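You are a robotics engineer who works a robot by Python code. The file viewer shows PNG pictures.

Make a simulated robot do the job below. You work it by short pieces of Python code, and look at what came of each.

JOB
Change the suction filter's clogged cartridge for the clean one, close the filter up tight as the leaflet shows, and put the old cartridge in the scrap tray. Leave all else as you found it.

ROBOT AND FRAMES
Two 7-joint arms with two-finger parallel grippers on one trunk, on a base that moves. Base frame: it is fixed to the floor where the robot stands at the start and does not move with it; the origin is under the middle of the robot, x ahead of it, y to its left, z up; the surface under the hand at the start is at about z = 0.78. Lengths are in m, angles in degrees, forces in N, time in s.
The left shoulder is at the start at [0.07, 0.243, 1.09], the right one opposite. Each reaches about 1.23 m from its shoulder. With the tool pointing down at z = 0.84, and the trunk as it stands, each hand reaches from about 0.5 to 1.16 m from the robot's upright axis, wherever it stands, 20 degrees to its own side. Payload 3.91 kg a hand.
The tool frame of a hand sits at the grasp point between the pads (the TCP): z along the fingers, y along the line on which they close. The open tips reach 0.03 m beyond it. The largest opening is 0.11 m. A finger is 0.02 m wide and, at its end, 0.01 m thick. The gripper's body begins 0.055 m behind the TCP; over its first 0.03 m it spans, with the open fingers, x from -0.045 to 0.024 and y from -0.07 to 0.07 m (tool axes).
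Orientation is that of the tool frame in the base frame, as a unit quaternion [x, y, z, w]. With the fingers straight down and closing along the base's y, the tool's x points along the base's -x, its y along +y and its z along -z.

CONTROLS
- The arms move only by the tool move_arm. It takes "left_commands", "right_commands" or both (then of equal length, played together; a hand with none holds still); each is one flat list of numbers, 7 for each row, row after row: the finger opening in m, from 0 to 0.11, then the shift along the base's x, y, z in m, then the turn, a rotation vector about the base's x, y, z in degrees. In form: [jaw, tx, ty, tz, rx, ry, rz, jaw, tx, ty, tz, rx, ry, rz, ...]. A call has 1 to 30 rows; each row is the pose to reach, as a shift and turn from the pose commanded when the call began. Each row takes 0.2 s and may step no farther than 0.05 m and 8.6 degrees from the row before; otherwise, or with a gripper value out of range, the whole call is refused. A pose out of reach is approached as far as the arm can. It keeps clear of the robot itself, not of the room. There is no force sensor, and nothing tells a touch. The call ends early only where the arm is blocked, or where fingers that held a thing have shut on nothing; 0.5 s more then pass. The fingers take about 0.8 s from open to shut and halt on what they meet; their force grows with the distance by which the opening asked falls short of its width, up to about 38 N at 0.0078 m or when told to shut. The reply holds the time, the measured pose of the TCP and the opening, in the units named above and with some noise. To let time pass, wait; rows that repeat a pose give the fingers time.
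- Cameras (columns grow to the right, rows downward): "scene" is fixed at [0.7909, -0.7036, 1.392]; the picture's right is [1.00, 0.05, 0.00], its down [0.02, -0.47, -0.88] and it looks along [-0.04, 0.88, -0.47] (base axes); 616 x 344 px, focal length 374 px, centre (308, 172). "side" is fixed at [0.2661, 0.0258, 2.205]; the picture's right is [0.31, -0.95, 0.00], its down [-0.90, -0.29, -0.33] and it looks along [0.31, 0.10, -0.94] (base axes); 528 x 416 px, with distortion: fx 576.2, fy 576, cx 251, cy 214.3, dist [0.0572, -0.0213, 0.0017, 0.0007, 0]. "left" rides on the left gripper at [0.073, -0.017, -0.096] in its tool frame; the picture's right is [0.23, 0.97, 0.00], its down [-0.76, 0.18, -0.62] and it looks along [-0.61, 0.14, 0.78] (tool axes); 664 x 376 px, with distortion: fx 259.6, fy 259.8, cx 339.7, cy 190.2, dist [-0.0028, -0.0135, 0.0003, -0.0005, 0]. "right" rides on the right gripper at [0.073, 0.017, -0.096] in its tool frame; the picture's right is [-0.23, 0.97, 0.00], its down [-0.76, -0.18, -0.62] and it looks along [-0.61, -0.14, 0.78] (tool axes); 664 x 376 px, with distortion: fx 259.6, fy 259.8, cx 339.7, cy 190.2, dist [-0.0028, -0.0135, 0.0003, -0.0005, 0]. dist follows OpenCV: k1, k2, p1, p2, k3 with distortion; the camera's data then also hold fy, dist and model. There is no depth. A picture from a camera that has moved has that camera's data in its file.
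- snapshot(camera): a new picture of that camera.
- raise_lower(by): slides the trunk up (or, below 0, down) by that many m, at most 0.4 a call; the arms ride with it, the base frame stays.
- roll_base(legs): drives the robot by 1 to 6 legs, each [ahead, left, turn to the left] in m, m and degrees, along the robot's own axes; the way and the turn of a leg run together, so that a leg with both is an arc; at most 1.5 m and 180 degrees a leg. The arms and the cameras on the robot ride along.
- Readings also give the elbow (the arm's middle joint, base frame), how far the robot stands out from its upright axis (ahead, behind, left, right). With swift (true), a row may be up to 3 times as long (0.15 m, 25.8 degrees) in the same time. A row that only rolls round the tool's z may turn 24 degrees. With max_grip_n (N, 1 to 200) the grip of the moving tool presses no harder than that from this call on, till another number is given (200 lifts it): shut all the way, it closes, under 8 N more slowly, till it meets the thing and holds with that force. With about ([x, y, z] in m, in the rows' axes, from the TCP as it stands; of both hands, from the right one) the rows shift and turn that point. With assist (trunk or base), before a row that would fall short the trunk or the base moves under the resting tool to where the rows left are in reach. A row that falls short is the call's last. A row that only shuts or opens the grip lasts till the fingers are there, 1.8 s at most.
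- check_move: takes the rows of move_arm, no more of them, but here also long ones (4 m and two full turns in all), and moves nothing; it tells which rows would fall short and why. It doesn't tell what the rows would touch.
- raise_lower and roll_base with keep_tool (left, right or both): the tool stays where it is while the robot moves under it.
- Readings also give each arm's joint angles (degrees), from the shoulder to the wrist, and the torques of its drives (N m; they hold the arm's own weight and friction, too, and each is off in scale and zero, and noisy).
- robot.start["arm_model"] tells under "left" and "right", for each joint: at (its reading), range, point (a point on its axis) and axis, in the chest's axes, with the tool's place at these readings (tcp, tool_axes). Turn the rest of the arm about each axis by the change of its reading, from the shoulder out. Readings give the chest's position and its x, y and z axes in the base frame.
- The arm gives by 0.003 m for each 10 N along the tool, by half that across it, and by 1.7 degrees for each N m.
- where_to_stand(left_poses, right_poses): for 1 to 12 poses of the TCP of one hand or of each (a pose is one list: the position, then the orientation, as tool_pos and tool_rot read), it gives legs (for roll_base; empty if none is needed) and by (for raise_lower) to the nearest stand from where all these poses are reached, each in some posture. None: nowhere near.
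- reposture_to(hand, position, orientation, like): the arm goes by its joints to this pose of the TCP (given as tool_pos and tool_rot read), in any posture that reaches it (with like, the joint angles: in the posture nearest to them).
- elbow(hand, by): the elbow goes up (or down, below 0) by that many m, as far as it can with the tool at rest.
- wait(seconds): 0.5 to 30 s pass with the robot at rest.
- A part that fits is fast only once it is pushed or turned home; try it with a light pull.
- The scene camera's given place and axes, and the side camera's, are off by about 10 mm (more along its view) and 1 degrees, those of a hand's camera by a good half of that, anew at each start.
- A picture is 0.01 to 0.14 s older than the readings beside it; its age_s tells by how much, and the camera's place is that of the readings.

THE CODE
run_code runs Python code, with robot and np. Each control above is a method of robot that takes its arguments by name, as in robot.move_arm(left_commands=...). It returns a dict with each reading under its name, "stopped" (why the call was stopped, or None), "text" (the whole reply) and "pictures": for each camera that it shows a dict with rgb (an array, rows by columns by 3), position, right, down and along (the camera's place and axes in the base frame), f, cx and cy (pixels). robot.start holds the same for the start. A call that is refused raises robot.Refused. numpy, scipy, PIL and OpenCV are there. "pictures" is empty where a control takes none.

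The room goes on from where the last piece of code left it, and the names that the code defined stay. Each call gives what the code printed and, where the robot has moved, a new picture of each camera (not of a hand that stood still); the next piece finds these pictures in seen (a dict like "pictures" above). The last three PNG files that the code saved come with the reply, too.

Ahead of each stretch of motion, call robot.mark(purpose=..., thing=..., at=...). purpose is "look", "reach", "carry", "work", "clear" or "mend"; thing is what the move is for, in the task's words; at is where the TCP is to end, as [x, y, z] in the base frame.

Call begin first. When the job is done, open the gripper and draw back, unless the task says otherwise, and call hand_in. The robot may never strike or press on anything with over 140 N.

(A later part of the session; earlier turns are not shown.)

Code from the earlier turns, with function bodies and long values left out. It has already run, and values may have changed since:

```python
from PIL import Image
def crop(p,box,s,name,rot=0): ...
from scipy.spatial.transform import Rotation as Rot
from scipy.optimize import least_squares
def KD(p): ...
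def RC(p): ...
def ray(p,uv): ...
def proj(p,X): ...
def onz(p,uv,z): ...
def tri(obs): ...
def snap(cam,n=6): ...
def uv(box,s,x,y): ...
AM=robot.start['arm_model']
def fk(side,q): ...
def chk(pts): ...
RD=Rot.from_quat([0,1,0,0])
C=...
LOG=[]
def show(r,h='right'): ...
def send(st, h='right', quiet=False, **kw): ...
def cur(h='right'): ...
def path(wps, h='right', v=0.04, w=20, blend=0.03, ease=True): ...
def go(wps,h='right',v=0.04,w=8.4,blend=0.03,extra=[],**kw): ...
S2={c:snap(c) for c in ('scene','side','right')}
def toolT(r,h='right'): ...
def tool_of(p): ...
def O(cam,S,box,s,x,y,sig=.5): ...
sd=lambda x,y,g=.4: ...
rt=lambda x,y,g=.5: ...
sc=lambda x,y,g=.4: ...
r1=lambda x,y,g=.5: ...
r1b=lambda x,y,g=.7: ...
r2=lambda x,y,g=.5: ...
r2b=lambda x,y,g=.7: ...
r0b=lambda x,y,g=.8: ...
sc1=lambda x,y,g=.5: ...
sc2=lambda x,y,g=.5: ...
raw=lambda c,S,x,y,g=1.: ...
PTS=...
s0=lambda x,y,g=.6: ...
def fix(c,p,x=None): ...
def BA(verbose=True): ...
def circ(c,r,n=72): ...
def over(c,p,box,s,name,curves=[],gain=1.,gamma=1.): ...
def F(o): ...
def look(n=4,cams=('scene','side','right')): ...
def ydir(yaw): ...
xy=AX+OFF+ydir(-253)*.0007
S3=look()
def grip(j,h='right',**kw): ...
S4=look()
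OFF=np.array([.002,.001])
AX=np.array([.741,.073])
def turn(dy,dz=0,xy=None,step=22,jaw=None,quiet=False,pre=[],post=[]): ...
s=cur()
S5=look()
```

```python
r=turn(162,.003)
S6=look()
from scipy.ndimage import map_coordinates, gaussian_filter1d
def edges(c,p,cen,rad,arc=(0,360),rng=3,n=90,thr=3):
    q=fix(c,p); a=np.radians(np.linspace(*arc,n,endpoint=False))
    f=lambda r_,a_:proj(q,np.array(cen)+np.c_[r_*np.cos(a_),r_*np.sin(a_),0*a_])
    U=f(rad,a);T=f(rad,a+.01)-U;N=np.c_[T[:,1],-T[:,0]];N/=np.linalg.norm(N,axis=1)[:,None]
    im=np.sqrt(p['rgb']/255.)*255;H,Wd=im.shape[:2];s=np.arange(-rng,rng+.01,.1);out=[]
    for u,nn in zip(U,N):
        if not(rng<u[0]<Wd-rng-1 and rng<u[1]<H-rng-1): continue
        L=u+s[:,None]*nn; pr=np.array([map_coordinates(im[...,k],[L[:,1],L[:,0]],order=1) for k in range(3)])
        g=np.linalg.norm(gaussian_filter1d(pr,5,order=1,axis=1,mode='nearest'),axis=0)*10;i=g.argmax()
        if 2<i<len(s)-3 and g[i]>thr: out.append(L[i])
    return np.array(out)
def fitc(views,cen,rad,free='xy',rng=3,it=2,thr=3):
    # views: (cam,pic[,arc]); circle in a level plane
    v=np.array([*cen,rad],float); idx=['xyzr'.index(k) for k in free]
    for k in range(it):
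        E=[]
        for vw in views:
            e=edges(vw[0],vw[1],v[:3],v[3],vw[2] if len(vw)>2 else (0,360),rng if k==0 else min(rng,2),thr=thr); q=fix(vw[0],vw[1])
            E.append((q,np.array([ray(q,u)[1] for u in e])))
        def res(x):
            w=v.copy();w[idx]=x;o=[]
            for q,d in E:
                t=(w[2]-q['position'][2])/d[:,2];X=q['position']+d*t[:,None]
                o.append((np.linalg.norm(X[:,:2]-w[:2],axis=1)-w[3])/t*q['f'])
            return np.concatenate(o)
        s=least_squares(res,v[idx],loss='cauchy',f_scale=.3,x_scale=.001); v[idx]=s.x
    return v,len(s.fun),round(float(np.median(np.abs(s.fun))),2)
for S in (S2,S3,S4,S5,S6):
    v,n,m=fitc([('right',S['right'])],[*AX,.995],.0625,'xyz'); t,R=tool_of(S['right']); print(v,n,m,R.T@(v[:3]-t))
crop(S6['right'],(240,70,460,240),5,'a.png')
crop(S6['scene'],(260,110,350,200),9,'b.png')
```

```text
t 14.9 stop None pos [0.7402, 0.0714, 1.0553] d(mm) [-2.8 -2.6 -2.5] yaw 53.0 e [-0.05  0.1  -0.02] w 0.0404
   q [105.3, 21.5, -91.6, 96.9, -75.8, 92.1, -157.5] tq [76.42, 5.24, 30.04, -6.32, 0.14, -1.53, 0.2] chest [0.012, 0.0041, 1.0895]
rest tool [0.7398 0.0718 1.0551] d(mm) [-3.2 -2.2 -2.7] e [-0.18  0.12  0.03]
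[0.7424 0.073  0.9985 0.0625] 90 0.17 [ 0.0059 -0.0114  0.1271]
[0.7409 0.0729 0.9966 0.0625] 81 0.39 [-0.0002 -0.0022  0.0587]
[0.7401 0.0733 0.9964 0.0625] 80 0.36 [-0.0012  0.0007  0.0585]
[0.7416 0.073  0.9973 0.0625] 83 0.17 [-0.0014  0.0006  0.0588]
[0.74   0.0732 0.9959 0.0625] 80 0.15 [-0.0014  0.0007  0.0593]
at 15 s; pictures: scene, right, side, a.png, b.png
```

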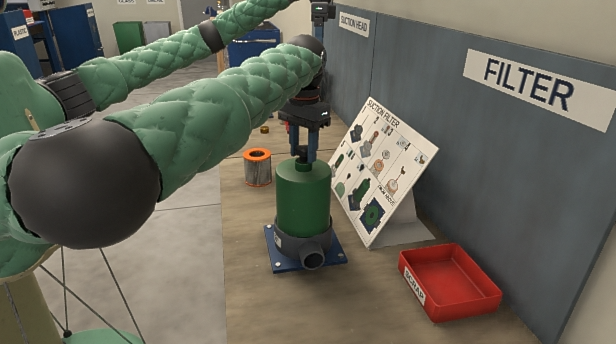

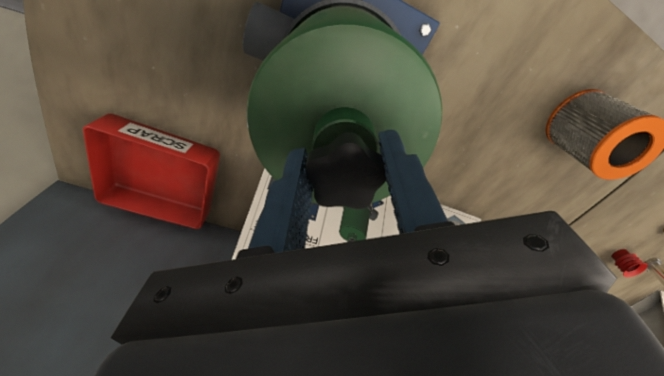

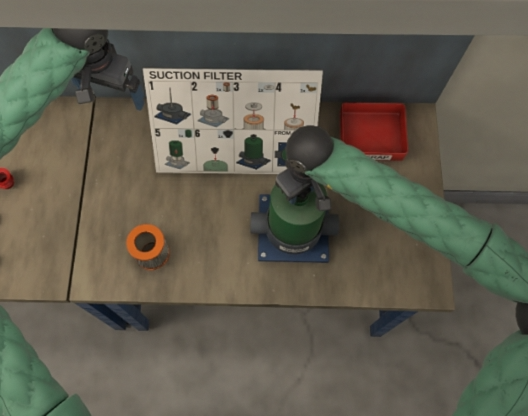

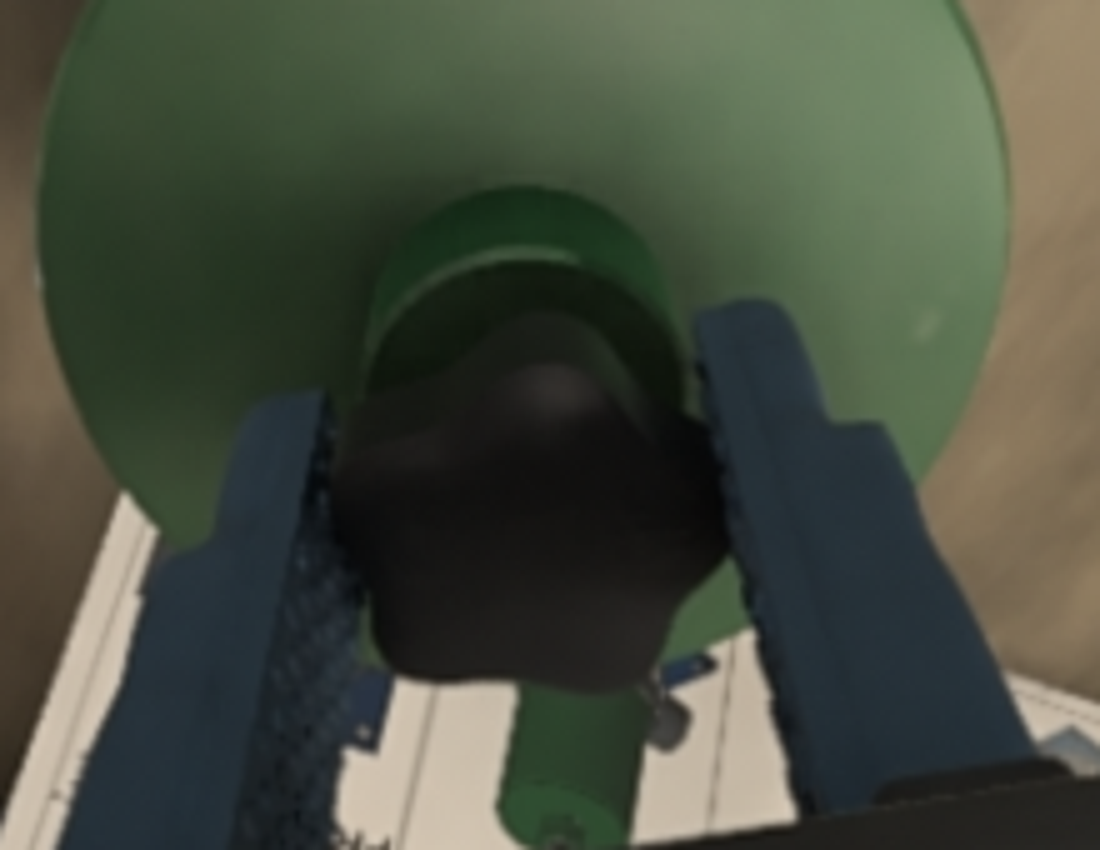

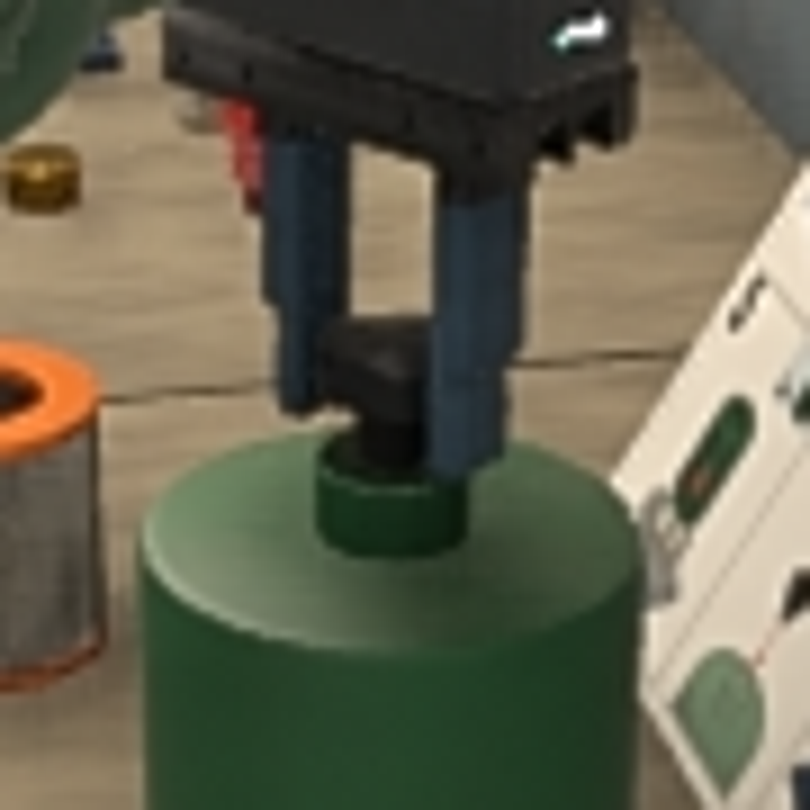

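```python
def bowl_rel(S,z=.996,xy=None):
    v,n,m=fitc([('right',S['right'])],[*(AX if xy is None else xy),z],.0625,'xyz'); t,R=tool_of(S['right']); print('bowl',v,n,m,'rel',R.T@(v[:3]-t)); return v
def rewind(y,z,jaw):
    s=cur(); s[4]=jaw
    return turn(y-s[3],z-s[2],pre=[s],step=23.5)
def stroke(y,dz,jaw=0.,step=22):
    s=cur(); s[4]=jaw
    return turn(y-s[3],dz,pre=[s],step=step)
r=rewind(-275,1.055,.054)
Sx=look(2,('right',)); bowl_rel(Sx)
r=stroke(55,.004)
S7=look(); bowl_rel(S7)
crop(S7['right'],(240,70,460,240),5,'a.png')
```

```text
t 18.8 stop None pos [0.7417, 0.0709, 1.0571] d(mm) [-1.3 -3.1  2.1] yaw -275.0 e [ 0.   -0.   -0.27] w 0.0543
   q [136.6, 8.8, -133.1, 96.8, -41.3, 61.4, 151.8] tq [58.87, 9.03, 13.6, -14.7, 0.53, -1.49, 0.17] chest [0.0104, 0.0036, 1.0898]
rest tool [0.7403 0.0715 1.0553] d(mm) [-2.7 -2.5  0.3] e [-0.09 -0.13 -0.11]
bowl [0.7397 0.0726 0.9956 0.0625] 79 0.27 rel [-0.0011  0.0009  0.0597]
t 22.8 stop None pos [0.7426, 0.0703, 1.058] d(mm) [-0.4 -3.7 -1. ] yaw 55.0 e [ 0.    0.   -0.13] w 0.0401
   q [104.9, 21.5, -91.0, 96.9, -76.1, 92.4, -159.3] tq [74.35, 6.58, 28.44, -5.83, 0.33, -1.34, 0.22] chest [0.0115, 0.004, 1.0894]
rest tool [0.7411 0.0737 1.0582] d(mm) [-1.9 -0.3 -0.8] e [ 0.13  0.02 -0.01]
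bowl [0.7408 0.0746 0.9968 0.0625] 78 0.16 rel [-0.0005  0.0007  0.0614]
at 23 s; pictures: scene, side, a.png
```

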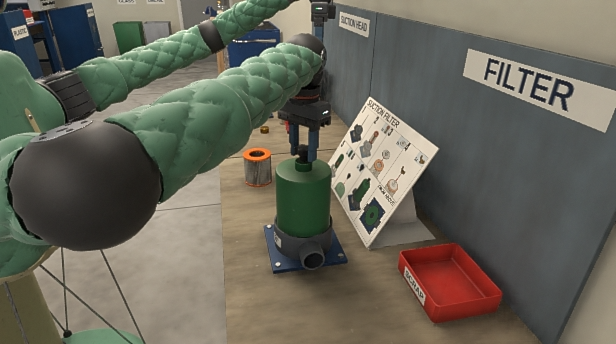

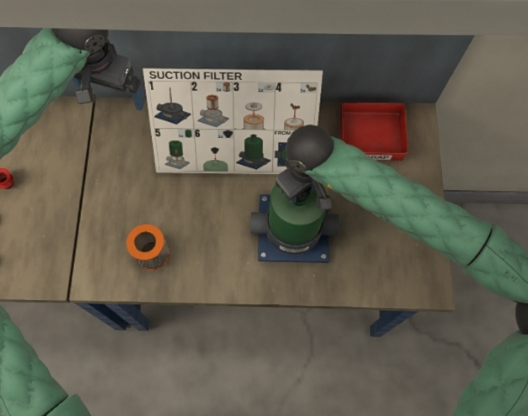

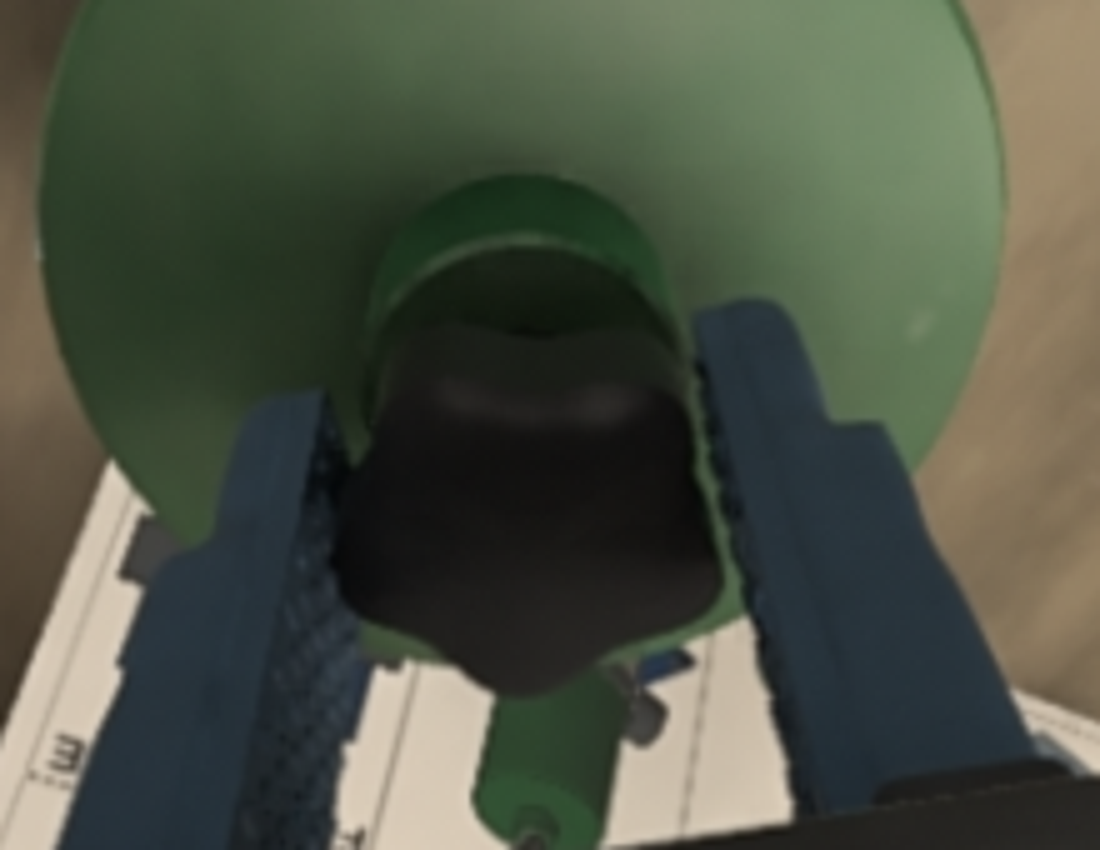

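```python
r=rewind(-275,1.0563,.054)
Sx=look(2,('right',)); bowl_rel(Sx)
r=stroke(55,.0045)
S8=look(); bowl_rel(S8)
crop(S8['right'],(240,70,460,240),5,'a.png')
crop(S8['scene'],(260,110,350,200),9,'b.png')
```

```text
t 26.9 stop None pos [0.7424, 0.0699, 1.058] d(mm) [-0.6 -4.1  1.7] yaw -275.0 e [ 0.16 -0.01 -0.11] w 0.0544
   q [136.1, 9.4, -132.1, 96.8, -42.1, 62.1, 152.2] tq [58.38, 8.11, 14.37, -14.1, 0.45, -1.51, 0.14] chest [0.0099, 0.0047, 1.0891]
rest tool [0.7399 0.0731 1.0573] d(mm) [-3.1 -0.9  1. ] e [ 0.17 -0.   -0.  ]
bowl [0.7398 0.074  0.9964 0.0625] 82 0.6 rel [-0.0006  0.0001  0.0609]
t 31.1 stop None pos [0.7411, 0.0725, 1.0584] d(mm) [-1.9 -1.5 -2.4] yaw 55.0 e [0.05 0.15 0.28] w 0.0409
   q [104.6, 21.5, -90.4, 96.8, -76.2, 92.9, -159.6] tq [78.31, 5.99, 29.61, -5.76, 0.37, -1.6, 0.17] chest [0.0113, 0.0036, 1.0886]
rest tool [0.7409 0.0729 1.06  ] d(mm) [-2.1 -1.1 -0.8] e [0.05 0.19 0.27]
bowl [0.7407 0.0739 0.9971 0.0625] 79 0.19 rel [-0.0008  0.0006  0.0629]
at 31 s; pictures: scene, side, a.png, b.png
```

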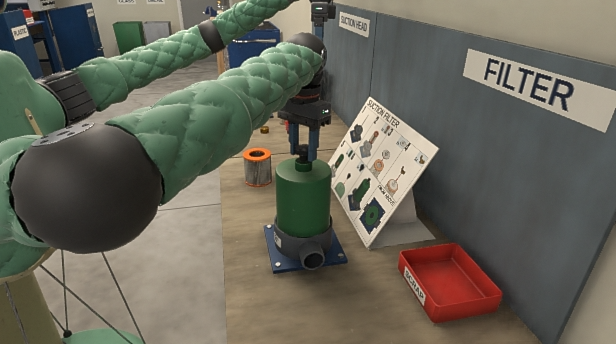

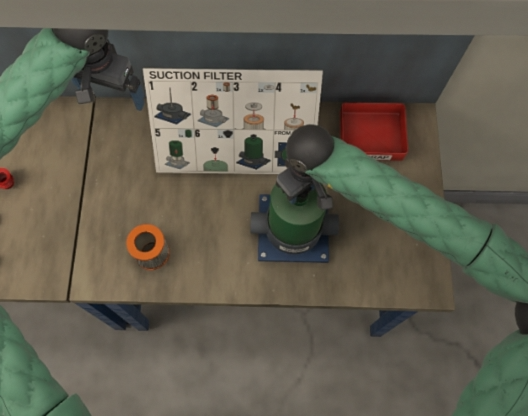

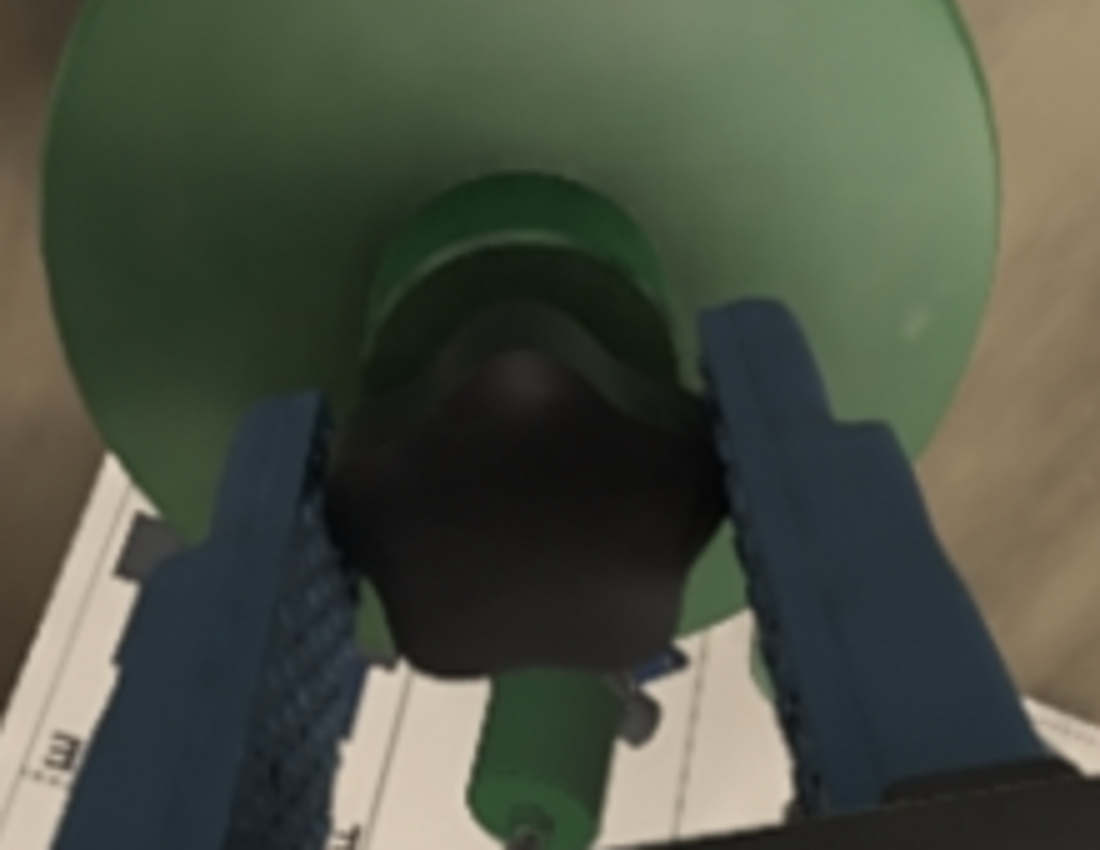

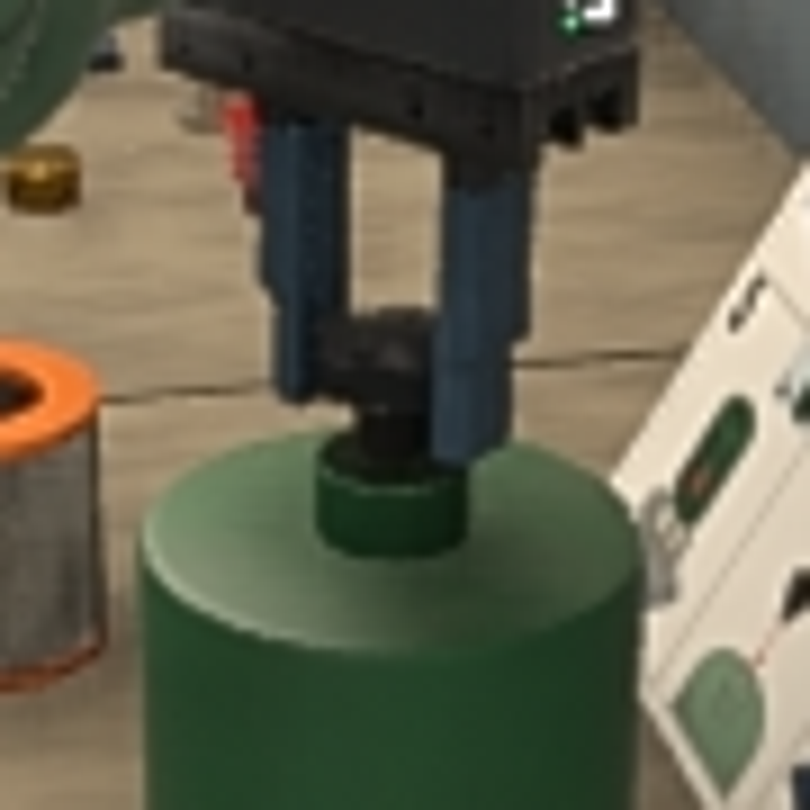

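```python
r=rewind(-275,1.057,.054)
Sx=look(2,('right',)); bowl_rel(Sx)
r=stroke(55,.0045)
S9=look(); bowl_rel(S9)
crop(S9['right'],(240,70,460,240),5,'a.png')
crop(S9['scene'],(260,110,350,200),9,'b.png')
```

```text
t 35.2 stop None pos [0.7407, 0.0726, 1.0581] d(mm) [-2.3 -1.4  1.1] yaw -275.0 e [-0.24  0.09  0.06] w 0.0542
   q [135.4, 9.9, -131.1, 96.7, -43.4, 63.1, 153.3] tq [58.89, 8.39, 14.22, -14.57, 0.48, -1.48, 0.2] chest [0.0104, 0.0034, 1.0889]
rest tool [0.7399 0.0728 1.0597] d(mm) [-3.1 -1.2  2.7] e [-0.14 -0.14 -0.18]
bowl [0.7403 0.0731 0.9971 0.0625] 80 0.43 rel [-0.0005 -0.0002  0.0625]
t 39.2 stop None pos [0.7412, 0.0725, 1.0586] d(mm) [-1.8 -1.5 -2.9] yaw 55.0 e [-0.    0.26 -0.08] w 0.0418
   q [104.6, 21.5, -90.4, 96.8, -76.3, 93.0, -159.3] tq [76.88, 5.87, 29.78, -5.73, 0.33, -1.44, 0.22] chest [0.0122, 0.0036, 1.0912]
rest tool [0.7398 0.0737 1.0589] d(mm) [-3.2 -0.3 -2.6] e [ 0.01  0.18 -0.04]
bowl [0.7395 0.0748 0.9958 0.0625] 77 0.16 rel [-0.0008  0.0007  0.0632]
at 39 s; pictures: scene, side, a.png, b.png
```

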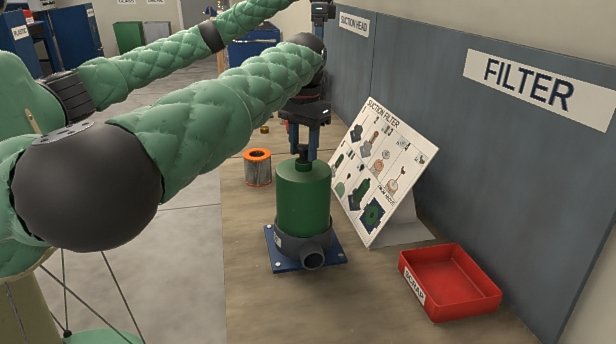

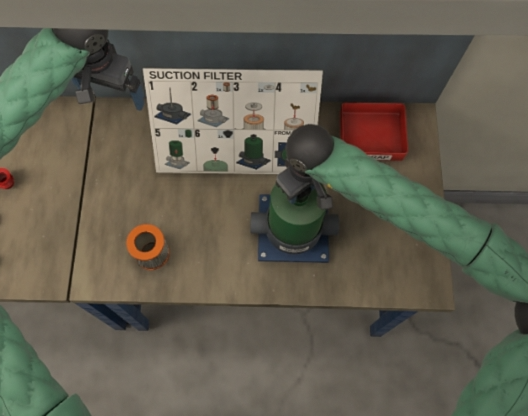

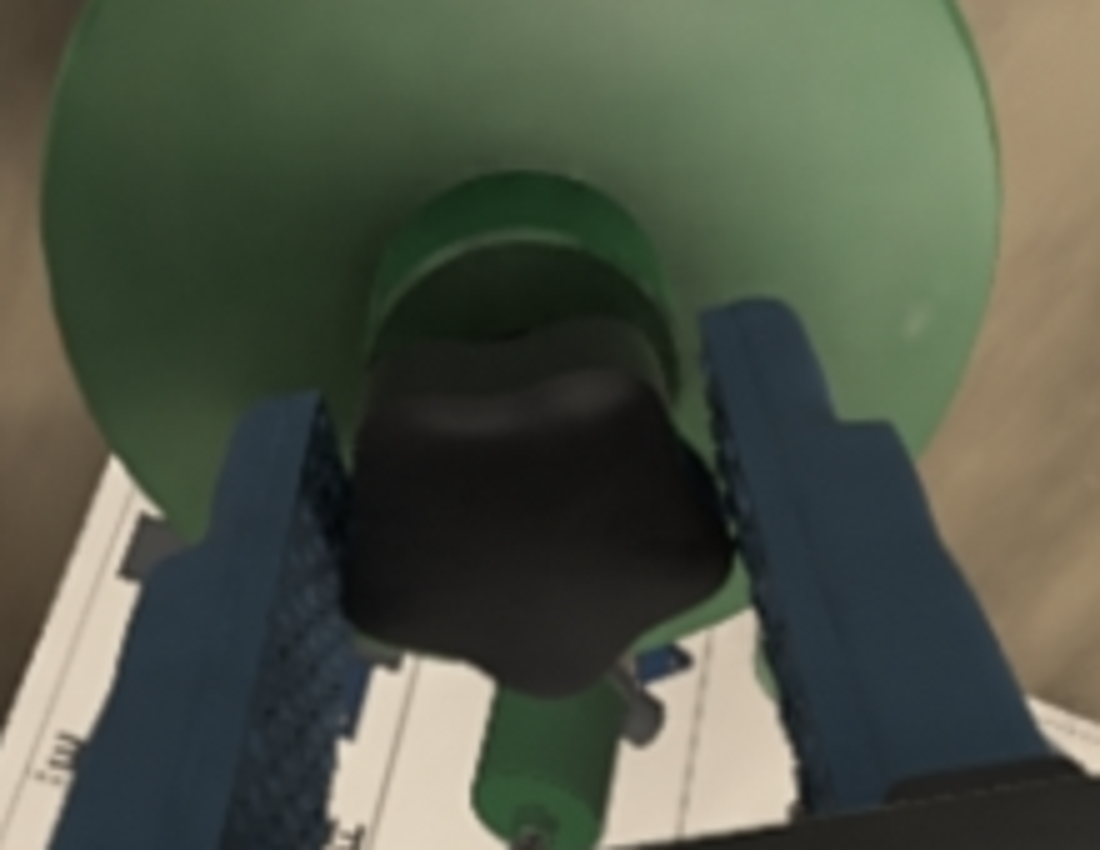

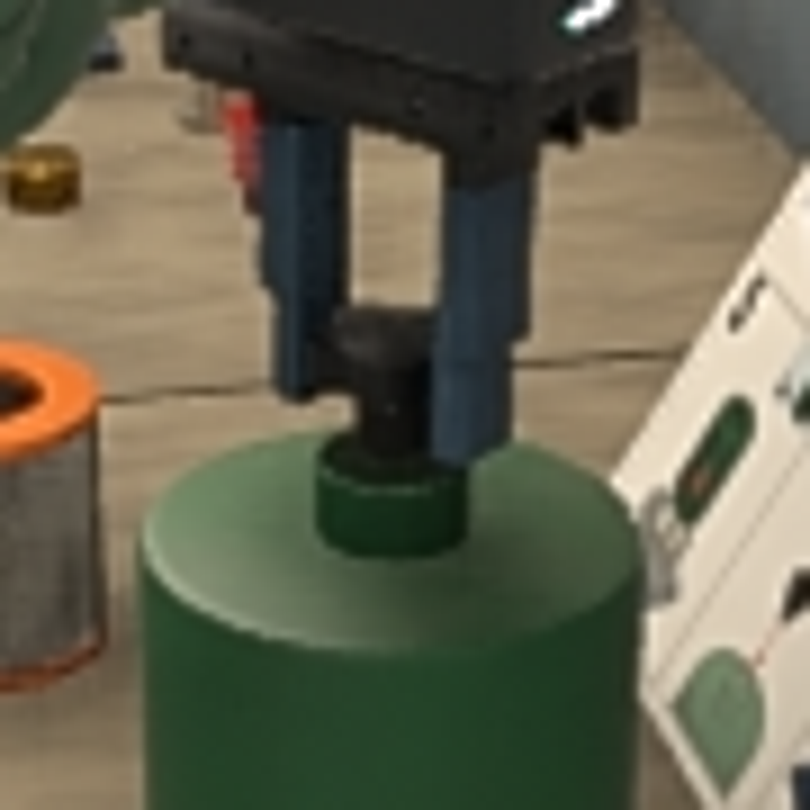

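```python
r=rewind(-285,1.058,.054)
Sx=look(2,('right',)); bowl_rel(Sx)
r=stroke(58,.0045)
S10=look(); bowl_rel(S10)
def strip(items,box,s,name,gamma=.7):
    ims=[]
    for p in items:
        a=((p['rgb']/255.)**gamma*255).astype(np.uint8); im=Image.fromarray(a).crop(box); ims.append(np.array(im.resize((int(im.width*s),int(im.height*s)),Image.BICUBIC)))
    Image.fromarray(np.hstack(ims)).save(name)
strip([S['scene'] for S in (S4,S6,S8,S10)],(285,135,322,180),9,'b.png')
```

```text
t 43.3 stop None pos [0.741, 0.0709, 1.0581] d(mm) [-2.  -3.1  0.1] yaw -285.0 e [ 0.   -0.   -0.37] w 0.0537
   q [136.5, 9.1, -132.5, 96.7, -41.6, 62.1, 162.3] tq [60.31, 8.88, 14.17, -14.16, 0.57, -1.5, 0.09] chest [0.0105, 0.0044, 1.0868]
rest tool [0.7418 0.0728 1.0591] d(mm) [-1.2 -1.2  1.1] e [ 0.02 -0.04 -0.28]
bowl [0.741  0.0741 0.9971 0.0625] 77 0.28 rel [-0.0011  0.0011  0.0621]
t 47.6 stop None pos [0.7416, 0.0727, 1.0622] d(mm) [-1.4 -1.3 -0.3] yaw 58.0 e [0.26 0.01 0.15] w 0.0405
   q [104.3, 21.5, -89.5, 96.6, -76.6, 93.7, -162.5] tq [68.57, 3.81, 23.83, -3.67, 0.7, -1.61, 0.37] chest [0.0111, 0.0031, 1.0884]
rest tool [0.7414 0.0729 1.0636] d(mm) [-1.6 -1.1  1.1] e [ 0.13 -0.05  0.33]
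bowl [0.7413 0.074  0.9969 0.0625] 75 0.21 rel [-0.0007  0.0007  0.0667]
at 48 s; pictures: scene, right, side, b.png
```

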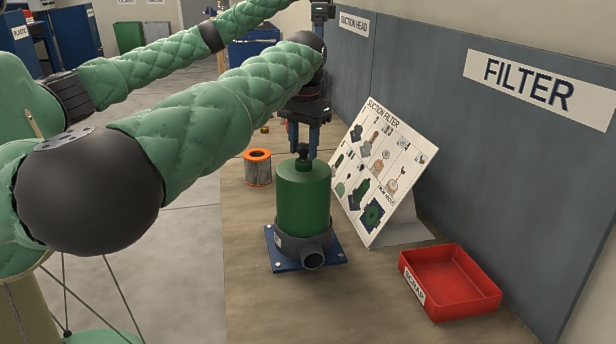

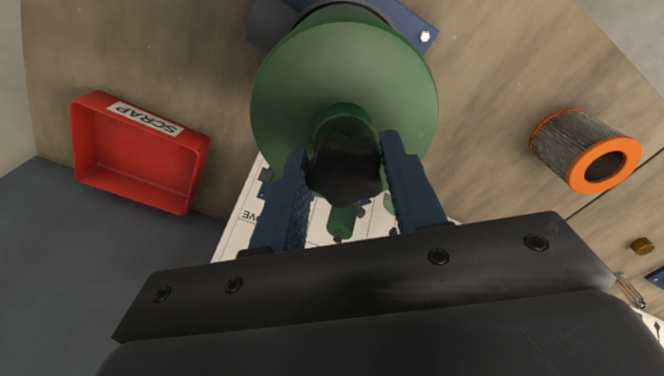

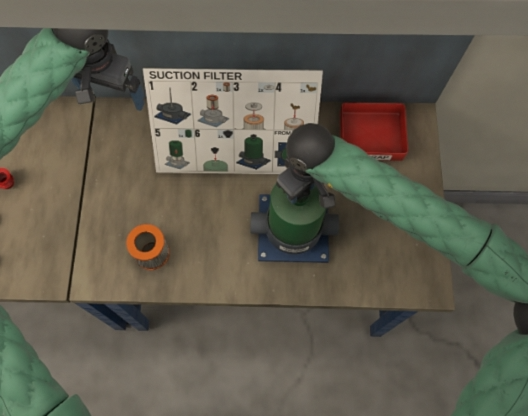

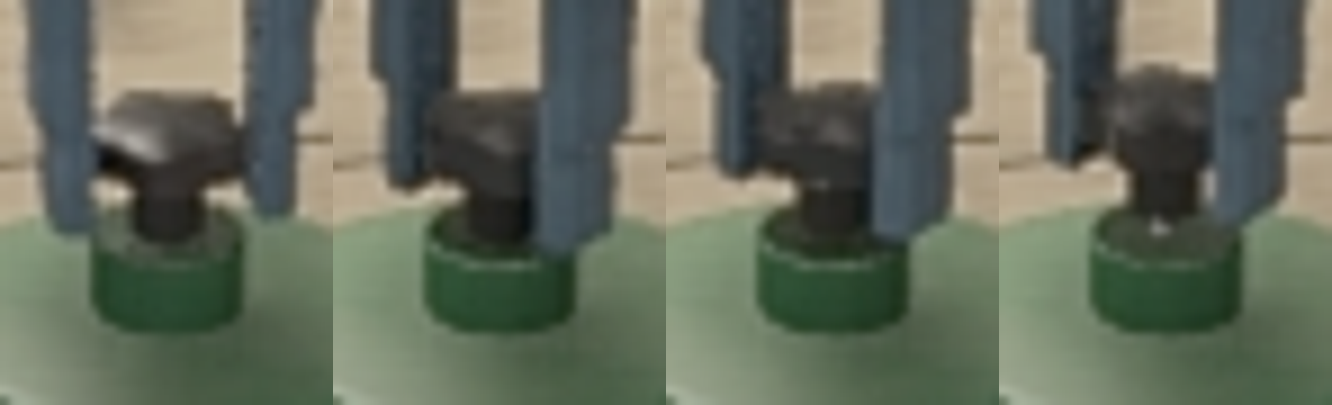

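```python
KN=np.array([.72,-.21])
robot.mark(purpose='carry',thing='black knob to the bench',at=[*KN,.816])
a=AX+OFF;b=KN+OFF
r=go([(*a,1.10,58,0,.02),(.73,-.08,1.07,30,0),(*b,.90,0,0),(*b,.835,0,0,.03),(*b,.8155,0,0,.008)],blend=.05)
S11=look()
strip([S10['right'],S11['right']],(280,100,420,230),5,'a.png')
u=proj(fix('scene',S11['scene']),[*KN,.8])[0].astype(int);print(u)
over('scene',S11['scene'],(u[0]-35,u[1]-45,u[0]+35,u[1]+25),10,'b.png',[circ([*KN,.779],.0095,24)],gamma=.7)
```

```text
t 51.1 stop None pos [0.7197, -0.2117, 0.8169] d(mm) [-2.3 -2.7  1.4] yaw 0.0 e [-0.23  0.23 -0.11] w 0.0405
   q [93.3, 49.4, -102.5, 111.6, -92.0, 79.8, -117.8] tq [58.73, 2.27, 23.81, 3.46, 0.49, -1.75, 0.25] chest [0.0103, 0.0015, 1.0889]
rest tool [ 0.7205 -0.2089  0.819 ] d(mm) [-1.5  0.1  3.5] e [-0.2   0.14  0.13]
[280 330]
at 51 s; pictures: scene, right, side, a.png, b.png
```

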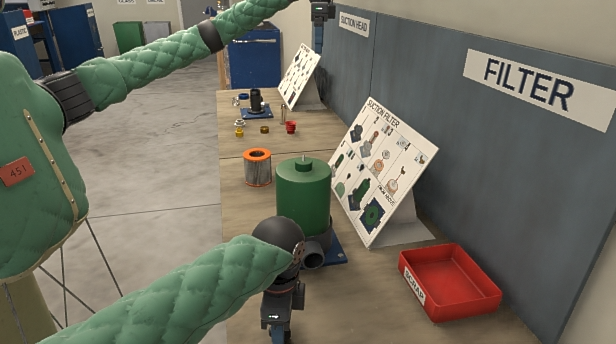

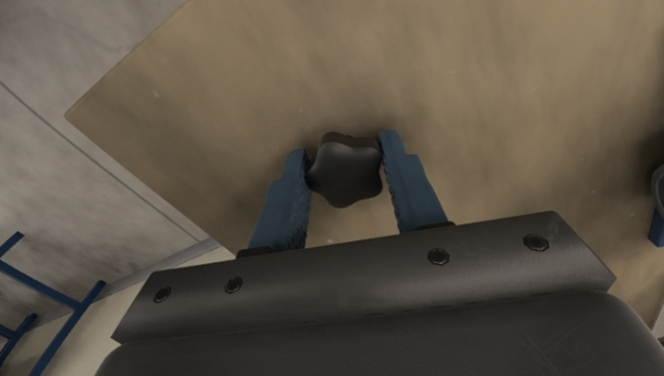

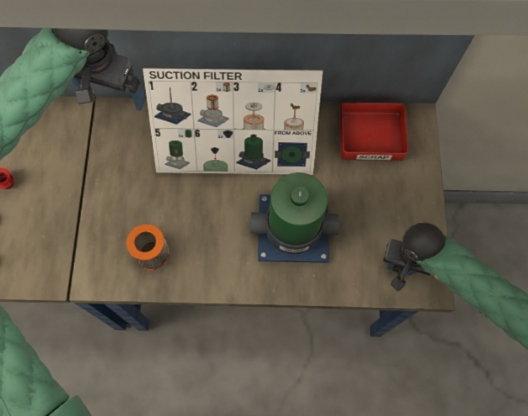

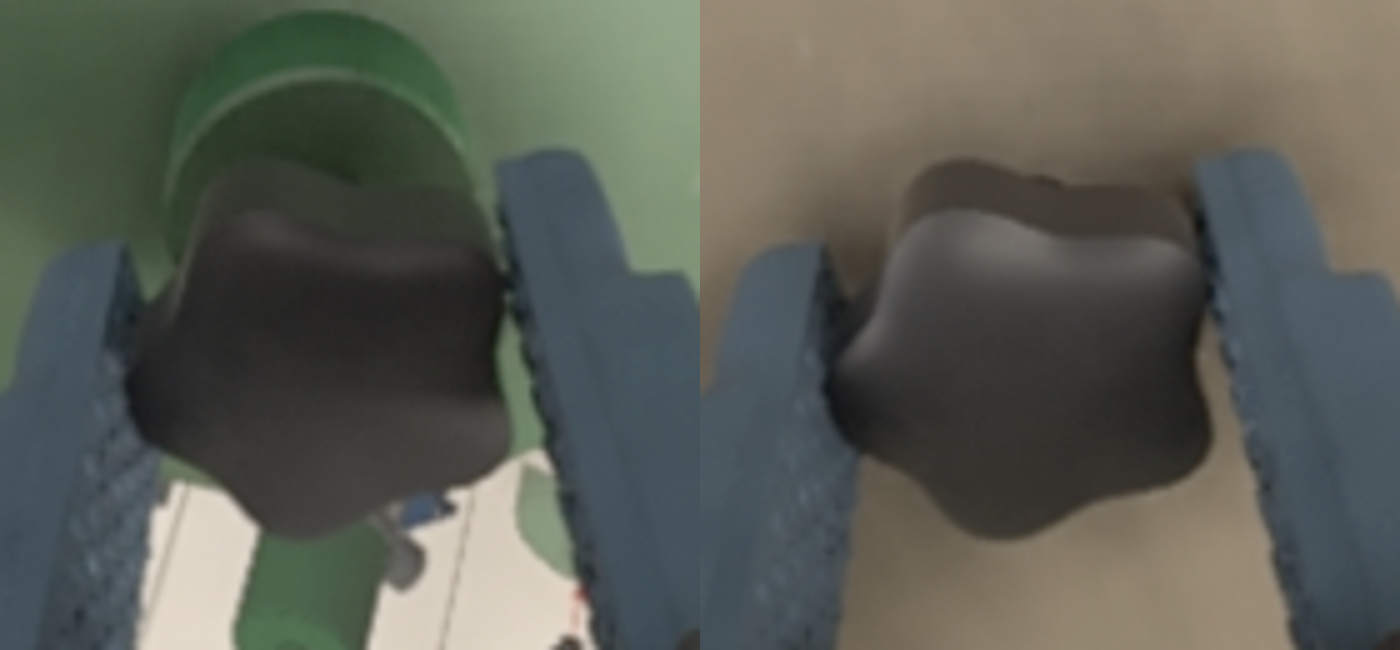

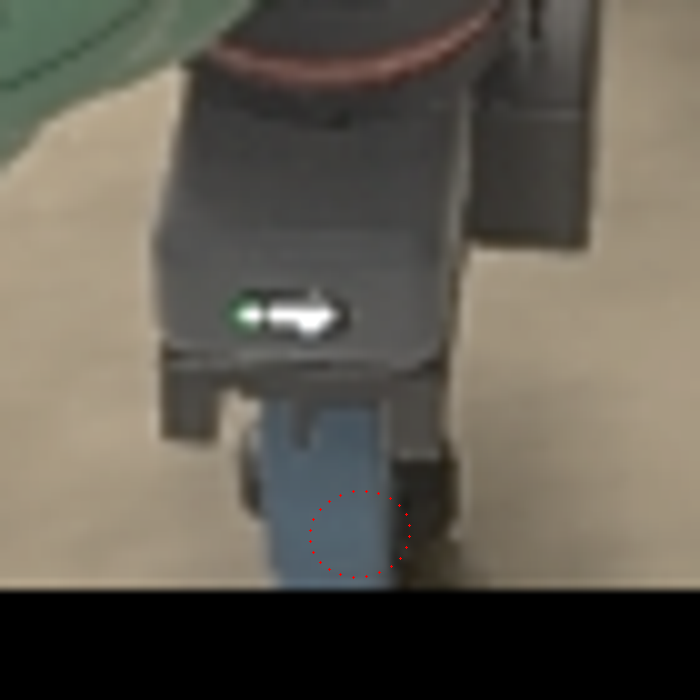

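```python
def jac(r,side='right'):
    q=r[side+'_joint angles']; m=AM[side]; R=np.eye(3); t=np.zeros(3); P=[];A=[]
    for i in range(7):
        a=np.array(m['axis'][i]);p=np.array(m['point'][i]); P.append(R@p+t);A.append(R@a)
        Ri=Rot.from_rotvec(a/np.linalg.norm(a)*np.radians(q[i]-m['at'][i])).as_matrix()
        t=R@(p-Ri@p)+t; R=R@Ri
    return np.array(P),np.array(A),R@np.array(m['tcp'])+t
def greg(r):
    P,A,T=jac(r); z=np.array([0,0,1.]); f=lambda X,n:[np.cross(X-P[i],z)@A[i] if i<n else 0 for i in range(4)]
    return np.c_[f(P[3],3),f(P[5],4),np.eye(4)],np.array([np.cross(A[i],T-P[i]) for i in range(7)])
FREE=[robot.start]+[l[2] for l in LOG if l[1]['jaw']>.05]+[LOG[-2][2]]
def gfit():
    global GM
    A=np.vstack([greg(r)[0] for r in FREE]);b=np.concatenate([r['right_joint torques'][:4] for r in FREE])
    GM=np.linalg.lstsq(np.vstack([A,np.c_[np.zeros((4,2)),np.eye(4)]*.7]),np.r_[b,np.zeros(4)],rcond=None)[0]; return (b-A@GM).reshape(-1,4)
print(np.round(gfit(),1),GM)
def force(r):
    G,J=greg(r); d=np.array(r['right_joint torques'][:4])-G@GM
    return np.round(np.linalg.lstsq(J[:4],d,rcond=None)[0],1)   # force that the hand exerts
for l in LOG: print(l[1]['yaw'],l[1]['jaw'],force(l[2]))
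print(tri([F(o) for o in PTS['tNR']]+[(fix('right',S11['right']),np.array([64.5,117]))]))
print(tri([F(r1b(606,457)),(fix('right',S11['right']),np.array([156,95]))]))
crop(S11['right'],(30,40,330,200),4,'a.png')
over('scene',S11['scene'],(285,145,322,180),20,'b.png',[circ([*AX,1.017],.019,36),circ([*AX,1.03],.003,12)],gamma=.7)
```

```text
[[-0.   2.  -0.3  1.4]
 [ 0.   0.7  0.1  0.2]
 [ 0.7  0.6 -0.1 -0.3]
 [ 0.3 -1.1 -0.3 -0.3]
 [-0.3 -0.3 -0.1 -0.5]
 [-1.  -0.8  0.2 -0. ]
 [-0.8 -0.3 -0.3 -0.7]
 [ 1.1 -0.3  0.3  0. ]
 [ 0.5  0.9 -0.1  0.5]] [77.4798 43.0993  0.998   2.8443 -1.2384  1.0134]
-100.0 0.095 [-0.9 -1.3  0.1]
-185.0 0.08 [-0.1 -1.   0.9]
-253.0 0.06 [ 0.8  1.3 -0.3]
-253.0 0.0 [-15.7  -3.3   1.5]
-109.0 0.0 [ -8.9 -12.6   2. ]
53.0 0.0 [-0.2 -2.2 12.8]
-275.0 0.054 [ 1.4  0.9 -0.6]
55.0 0.0 [-0.8 -4.9 10. ]
-275.0 0.054 [ 1.1  1.8 -1.5]
55.0 0.0 [-1.8 -4.4 14.3]
-275.0 0.054 [ 2.3  1.1 -1.2]
55.0 0.0 [-1.4 -3.9 13.1]
-285.0 0.054 [-1.  -0.1  1.3]
58.0 0.0 [-1.9 -2.4  0.7]
0.0 0.0 [-6.6 -2.5  3.9]
(array([ 0.6634, -0.3591,  0.7752]), [array([0.5, 1.7]), array([-0.4,  0.7]), array([ 0.1, -0.2]), array([ 1.3, -5.9])])
(array([ 0.7467, -0.3481,  0.6654]), [array([-19.1,  17.4]), array([65.6, 48.8])])
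at 51 s; pictures: a.png, b.png
```

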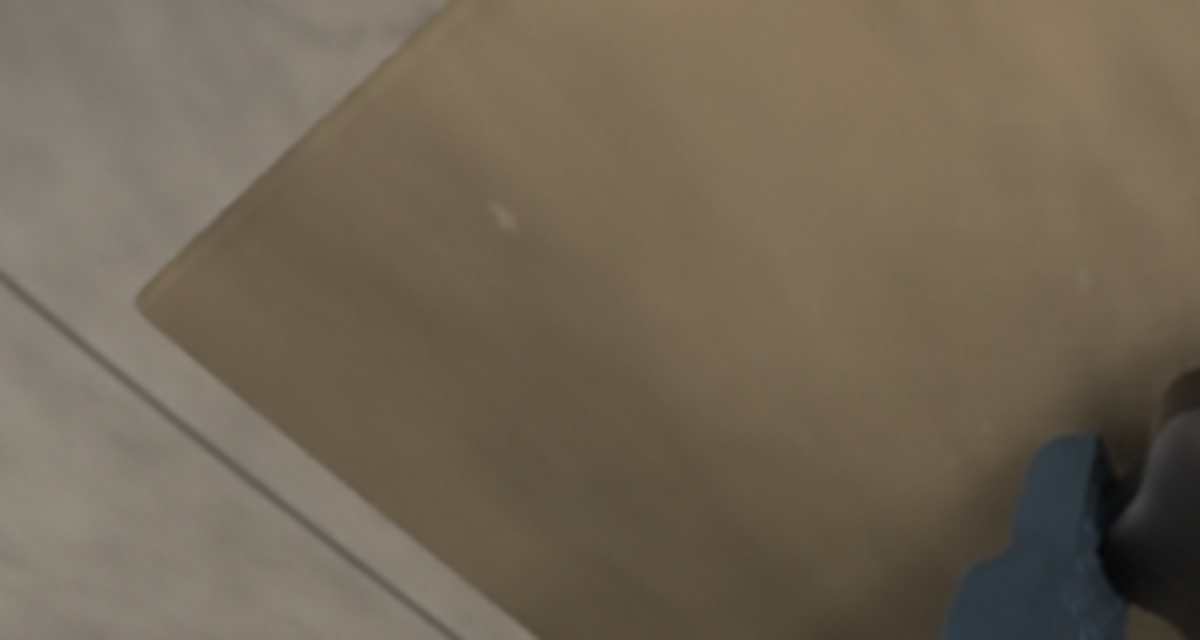

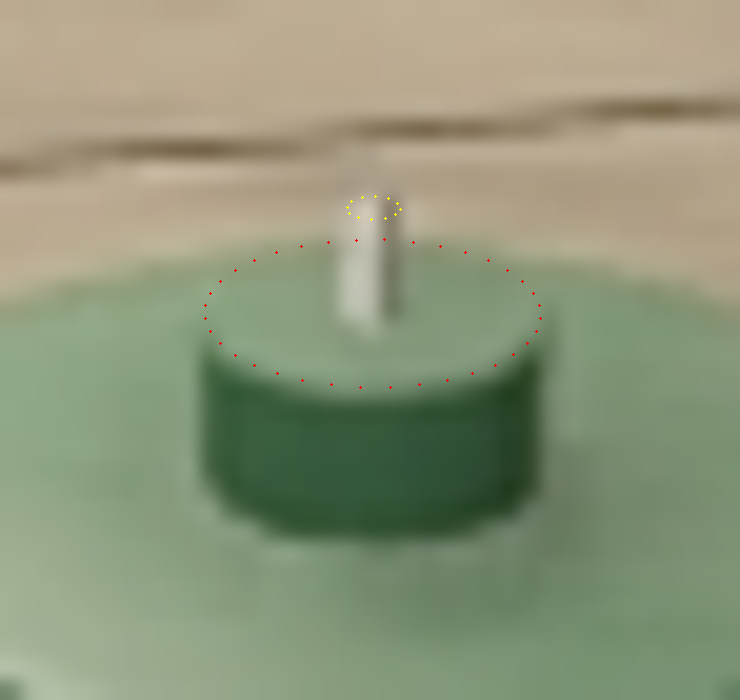

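```python
def nudge(dx=0,dy=0,dz=0,dyaw=0,n=1,**kw):
    a=cur(); d=np.array([dx,dy,dz,dyaw,0]); r=send([a+d*(i+1)/n for i in range(n)],**kw); print('F',force(r)); return r
r=nudge(dz=-.0025); Sx=look(1,('right',))
```

```text
t 51.5 stop None pos [0.7196, -0.2119, 0.8165] d(mm) [-2.4 -2.9  3.5] yaw 0.0 e [-0.11  0.23 -0.11] w 0.0405
   q [93.2, 49.4, -102.5, 111.6, -92.1, 79.8, -117.9] tq [53.61, 2.19, 20.77, 2.74, 0.5, -1.77, 0.09] chest [0.01, 0.0015, 1.089]
F [-4.6 -2.  -4.2]
rest tool [ 0.7204 -0.2091  0.8185] d(mm) [-1.6 -0.1  5.5] e [-0.14  0.09  0.13]
at 52 s; pictures: scene, side
```

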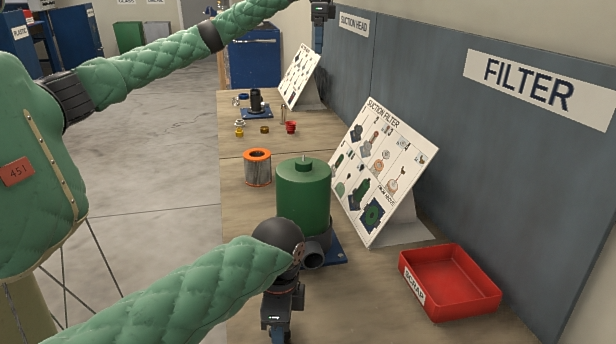

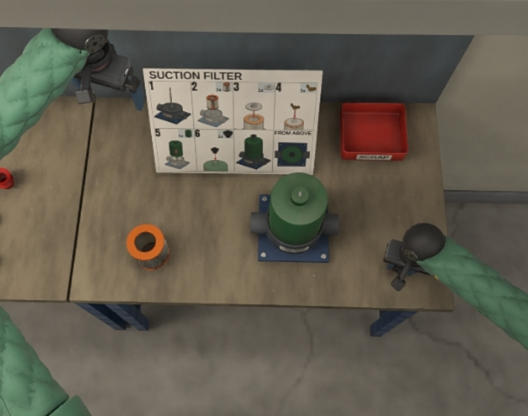

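```python
robot.mark(purpose='clear',thing='black knob',at=[*KN,.87])
s=cur(); s[2]=.8148; s1=s.copy(); s1[4]=.043; s2=s.copy(); s2[4]=.06; s2[2]+=.001
r=send([s1,s2]); FREE.append(r)
S12=look(3,('right',))
robot.mark(purpose='reach',thing='green bowl of the filter',at=[*AX,1.031])
a=AX+OFF;b=KN+OFF
r=go([(*b,.90,0,.06,.03),(.728,-.12,1.09,-40,.06),(*a,1.095,-80,.06),(*a,1.0305,-85,.06,.02)],blend=.045)
FREE.append(r); gfit()
S13=look(); bowl_rel(S13)
strip([S12['right'],S13['right']],(260,90,440,250),4,'a.png')
crop(S13['scene'],(260,110,350,200),9,'b.png')
```

```text
t 52.5 stop None pos [0.7191, -0.2109, 0.8171] d(mm) [-2.9 -1.9  1.3] yaw 0.0 e [-0.11  0.23 -0.11] w 0.0595
   q [93.3, 49.4, -102.4, 111.6, -92.0, 79.9, -117.8] tq [57.1, 1.34, 22.69, 2.57, 0.51, -1.63, 0.13] chest [0.0102, 0.0015, 1.0889]
rest tool [ 0.7203 -0.2087  0.8191] d(mm) [-1.7  0.3  3.3] e [-0.29  0.21  0.12]
t 56.4 stop None pos [0.7404, 0.0716, 1.0317] d(mm) [-2.6 -2.4  1.2] yaw -85.0 e [ 0.15  0.17 -0.06] w 0.0595
   q [109.5, 21.2, -99.4, 97.6, -72.5, 85.2, -20.7] tq [67.7, 3.54, 22.73, -4.57, 0.54, -1.65, 0.11] chest [0.0119, 0.0039, 1.0893]
rest tool [0.7411 0.0725 1.0321] d(mm) [-1.9 -1.5  1.6] e [0.16 0.31 0.02]
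bowl [0.7427 0.0734 0.9964 0.0625] 81 0.17 rel [0.0006 0.0019 0.0358]
at 56 s; pictures: scene, right, side, a.png, b.png
```

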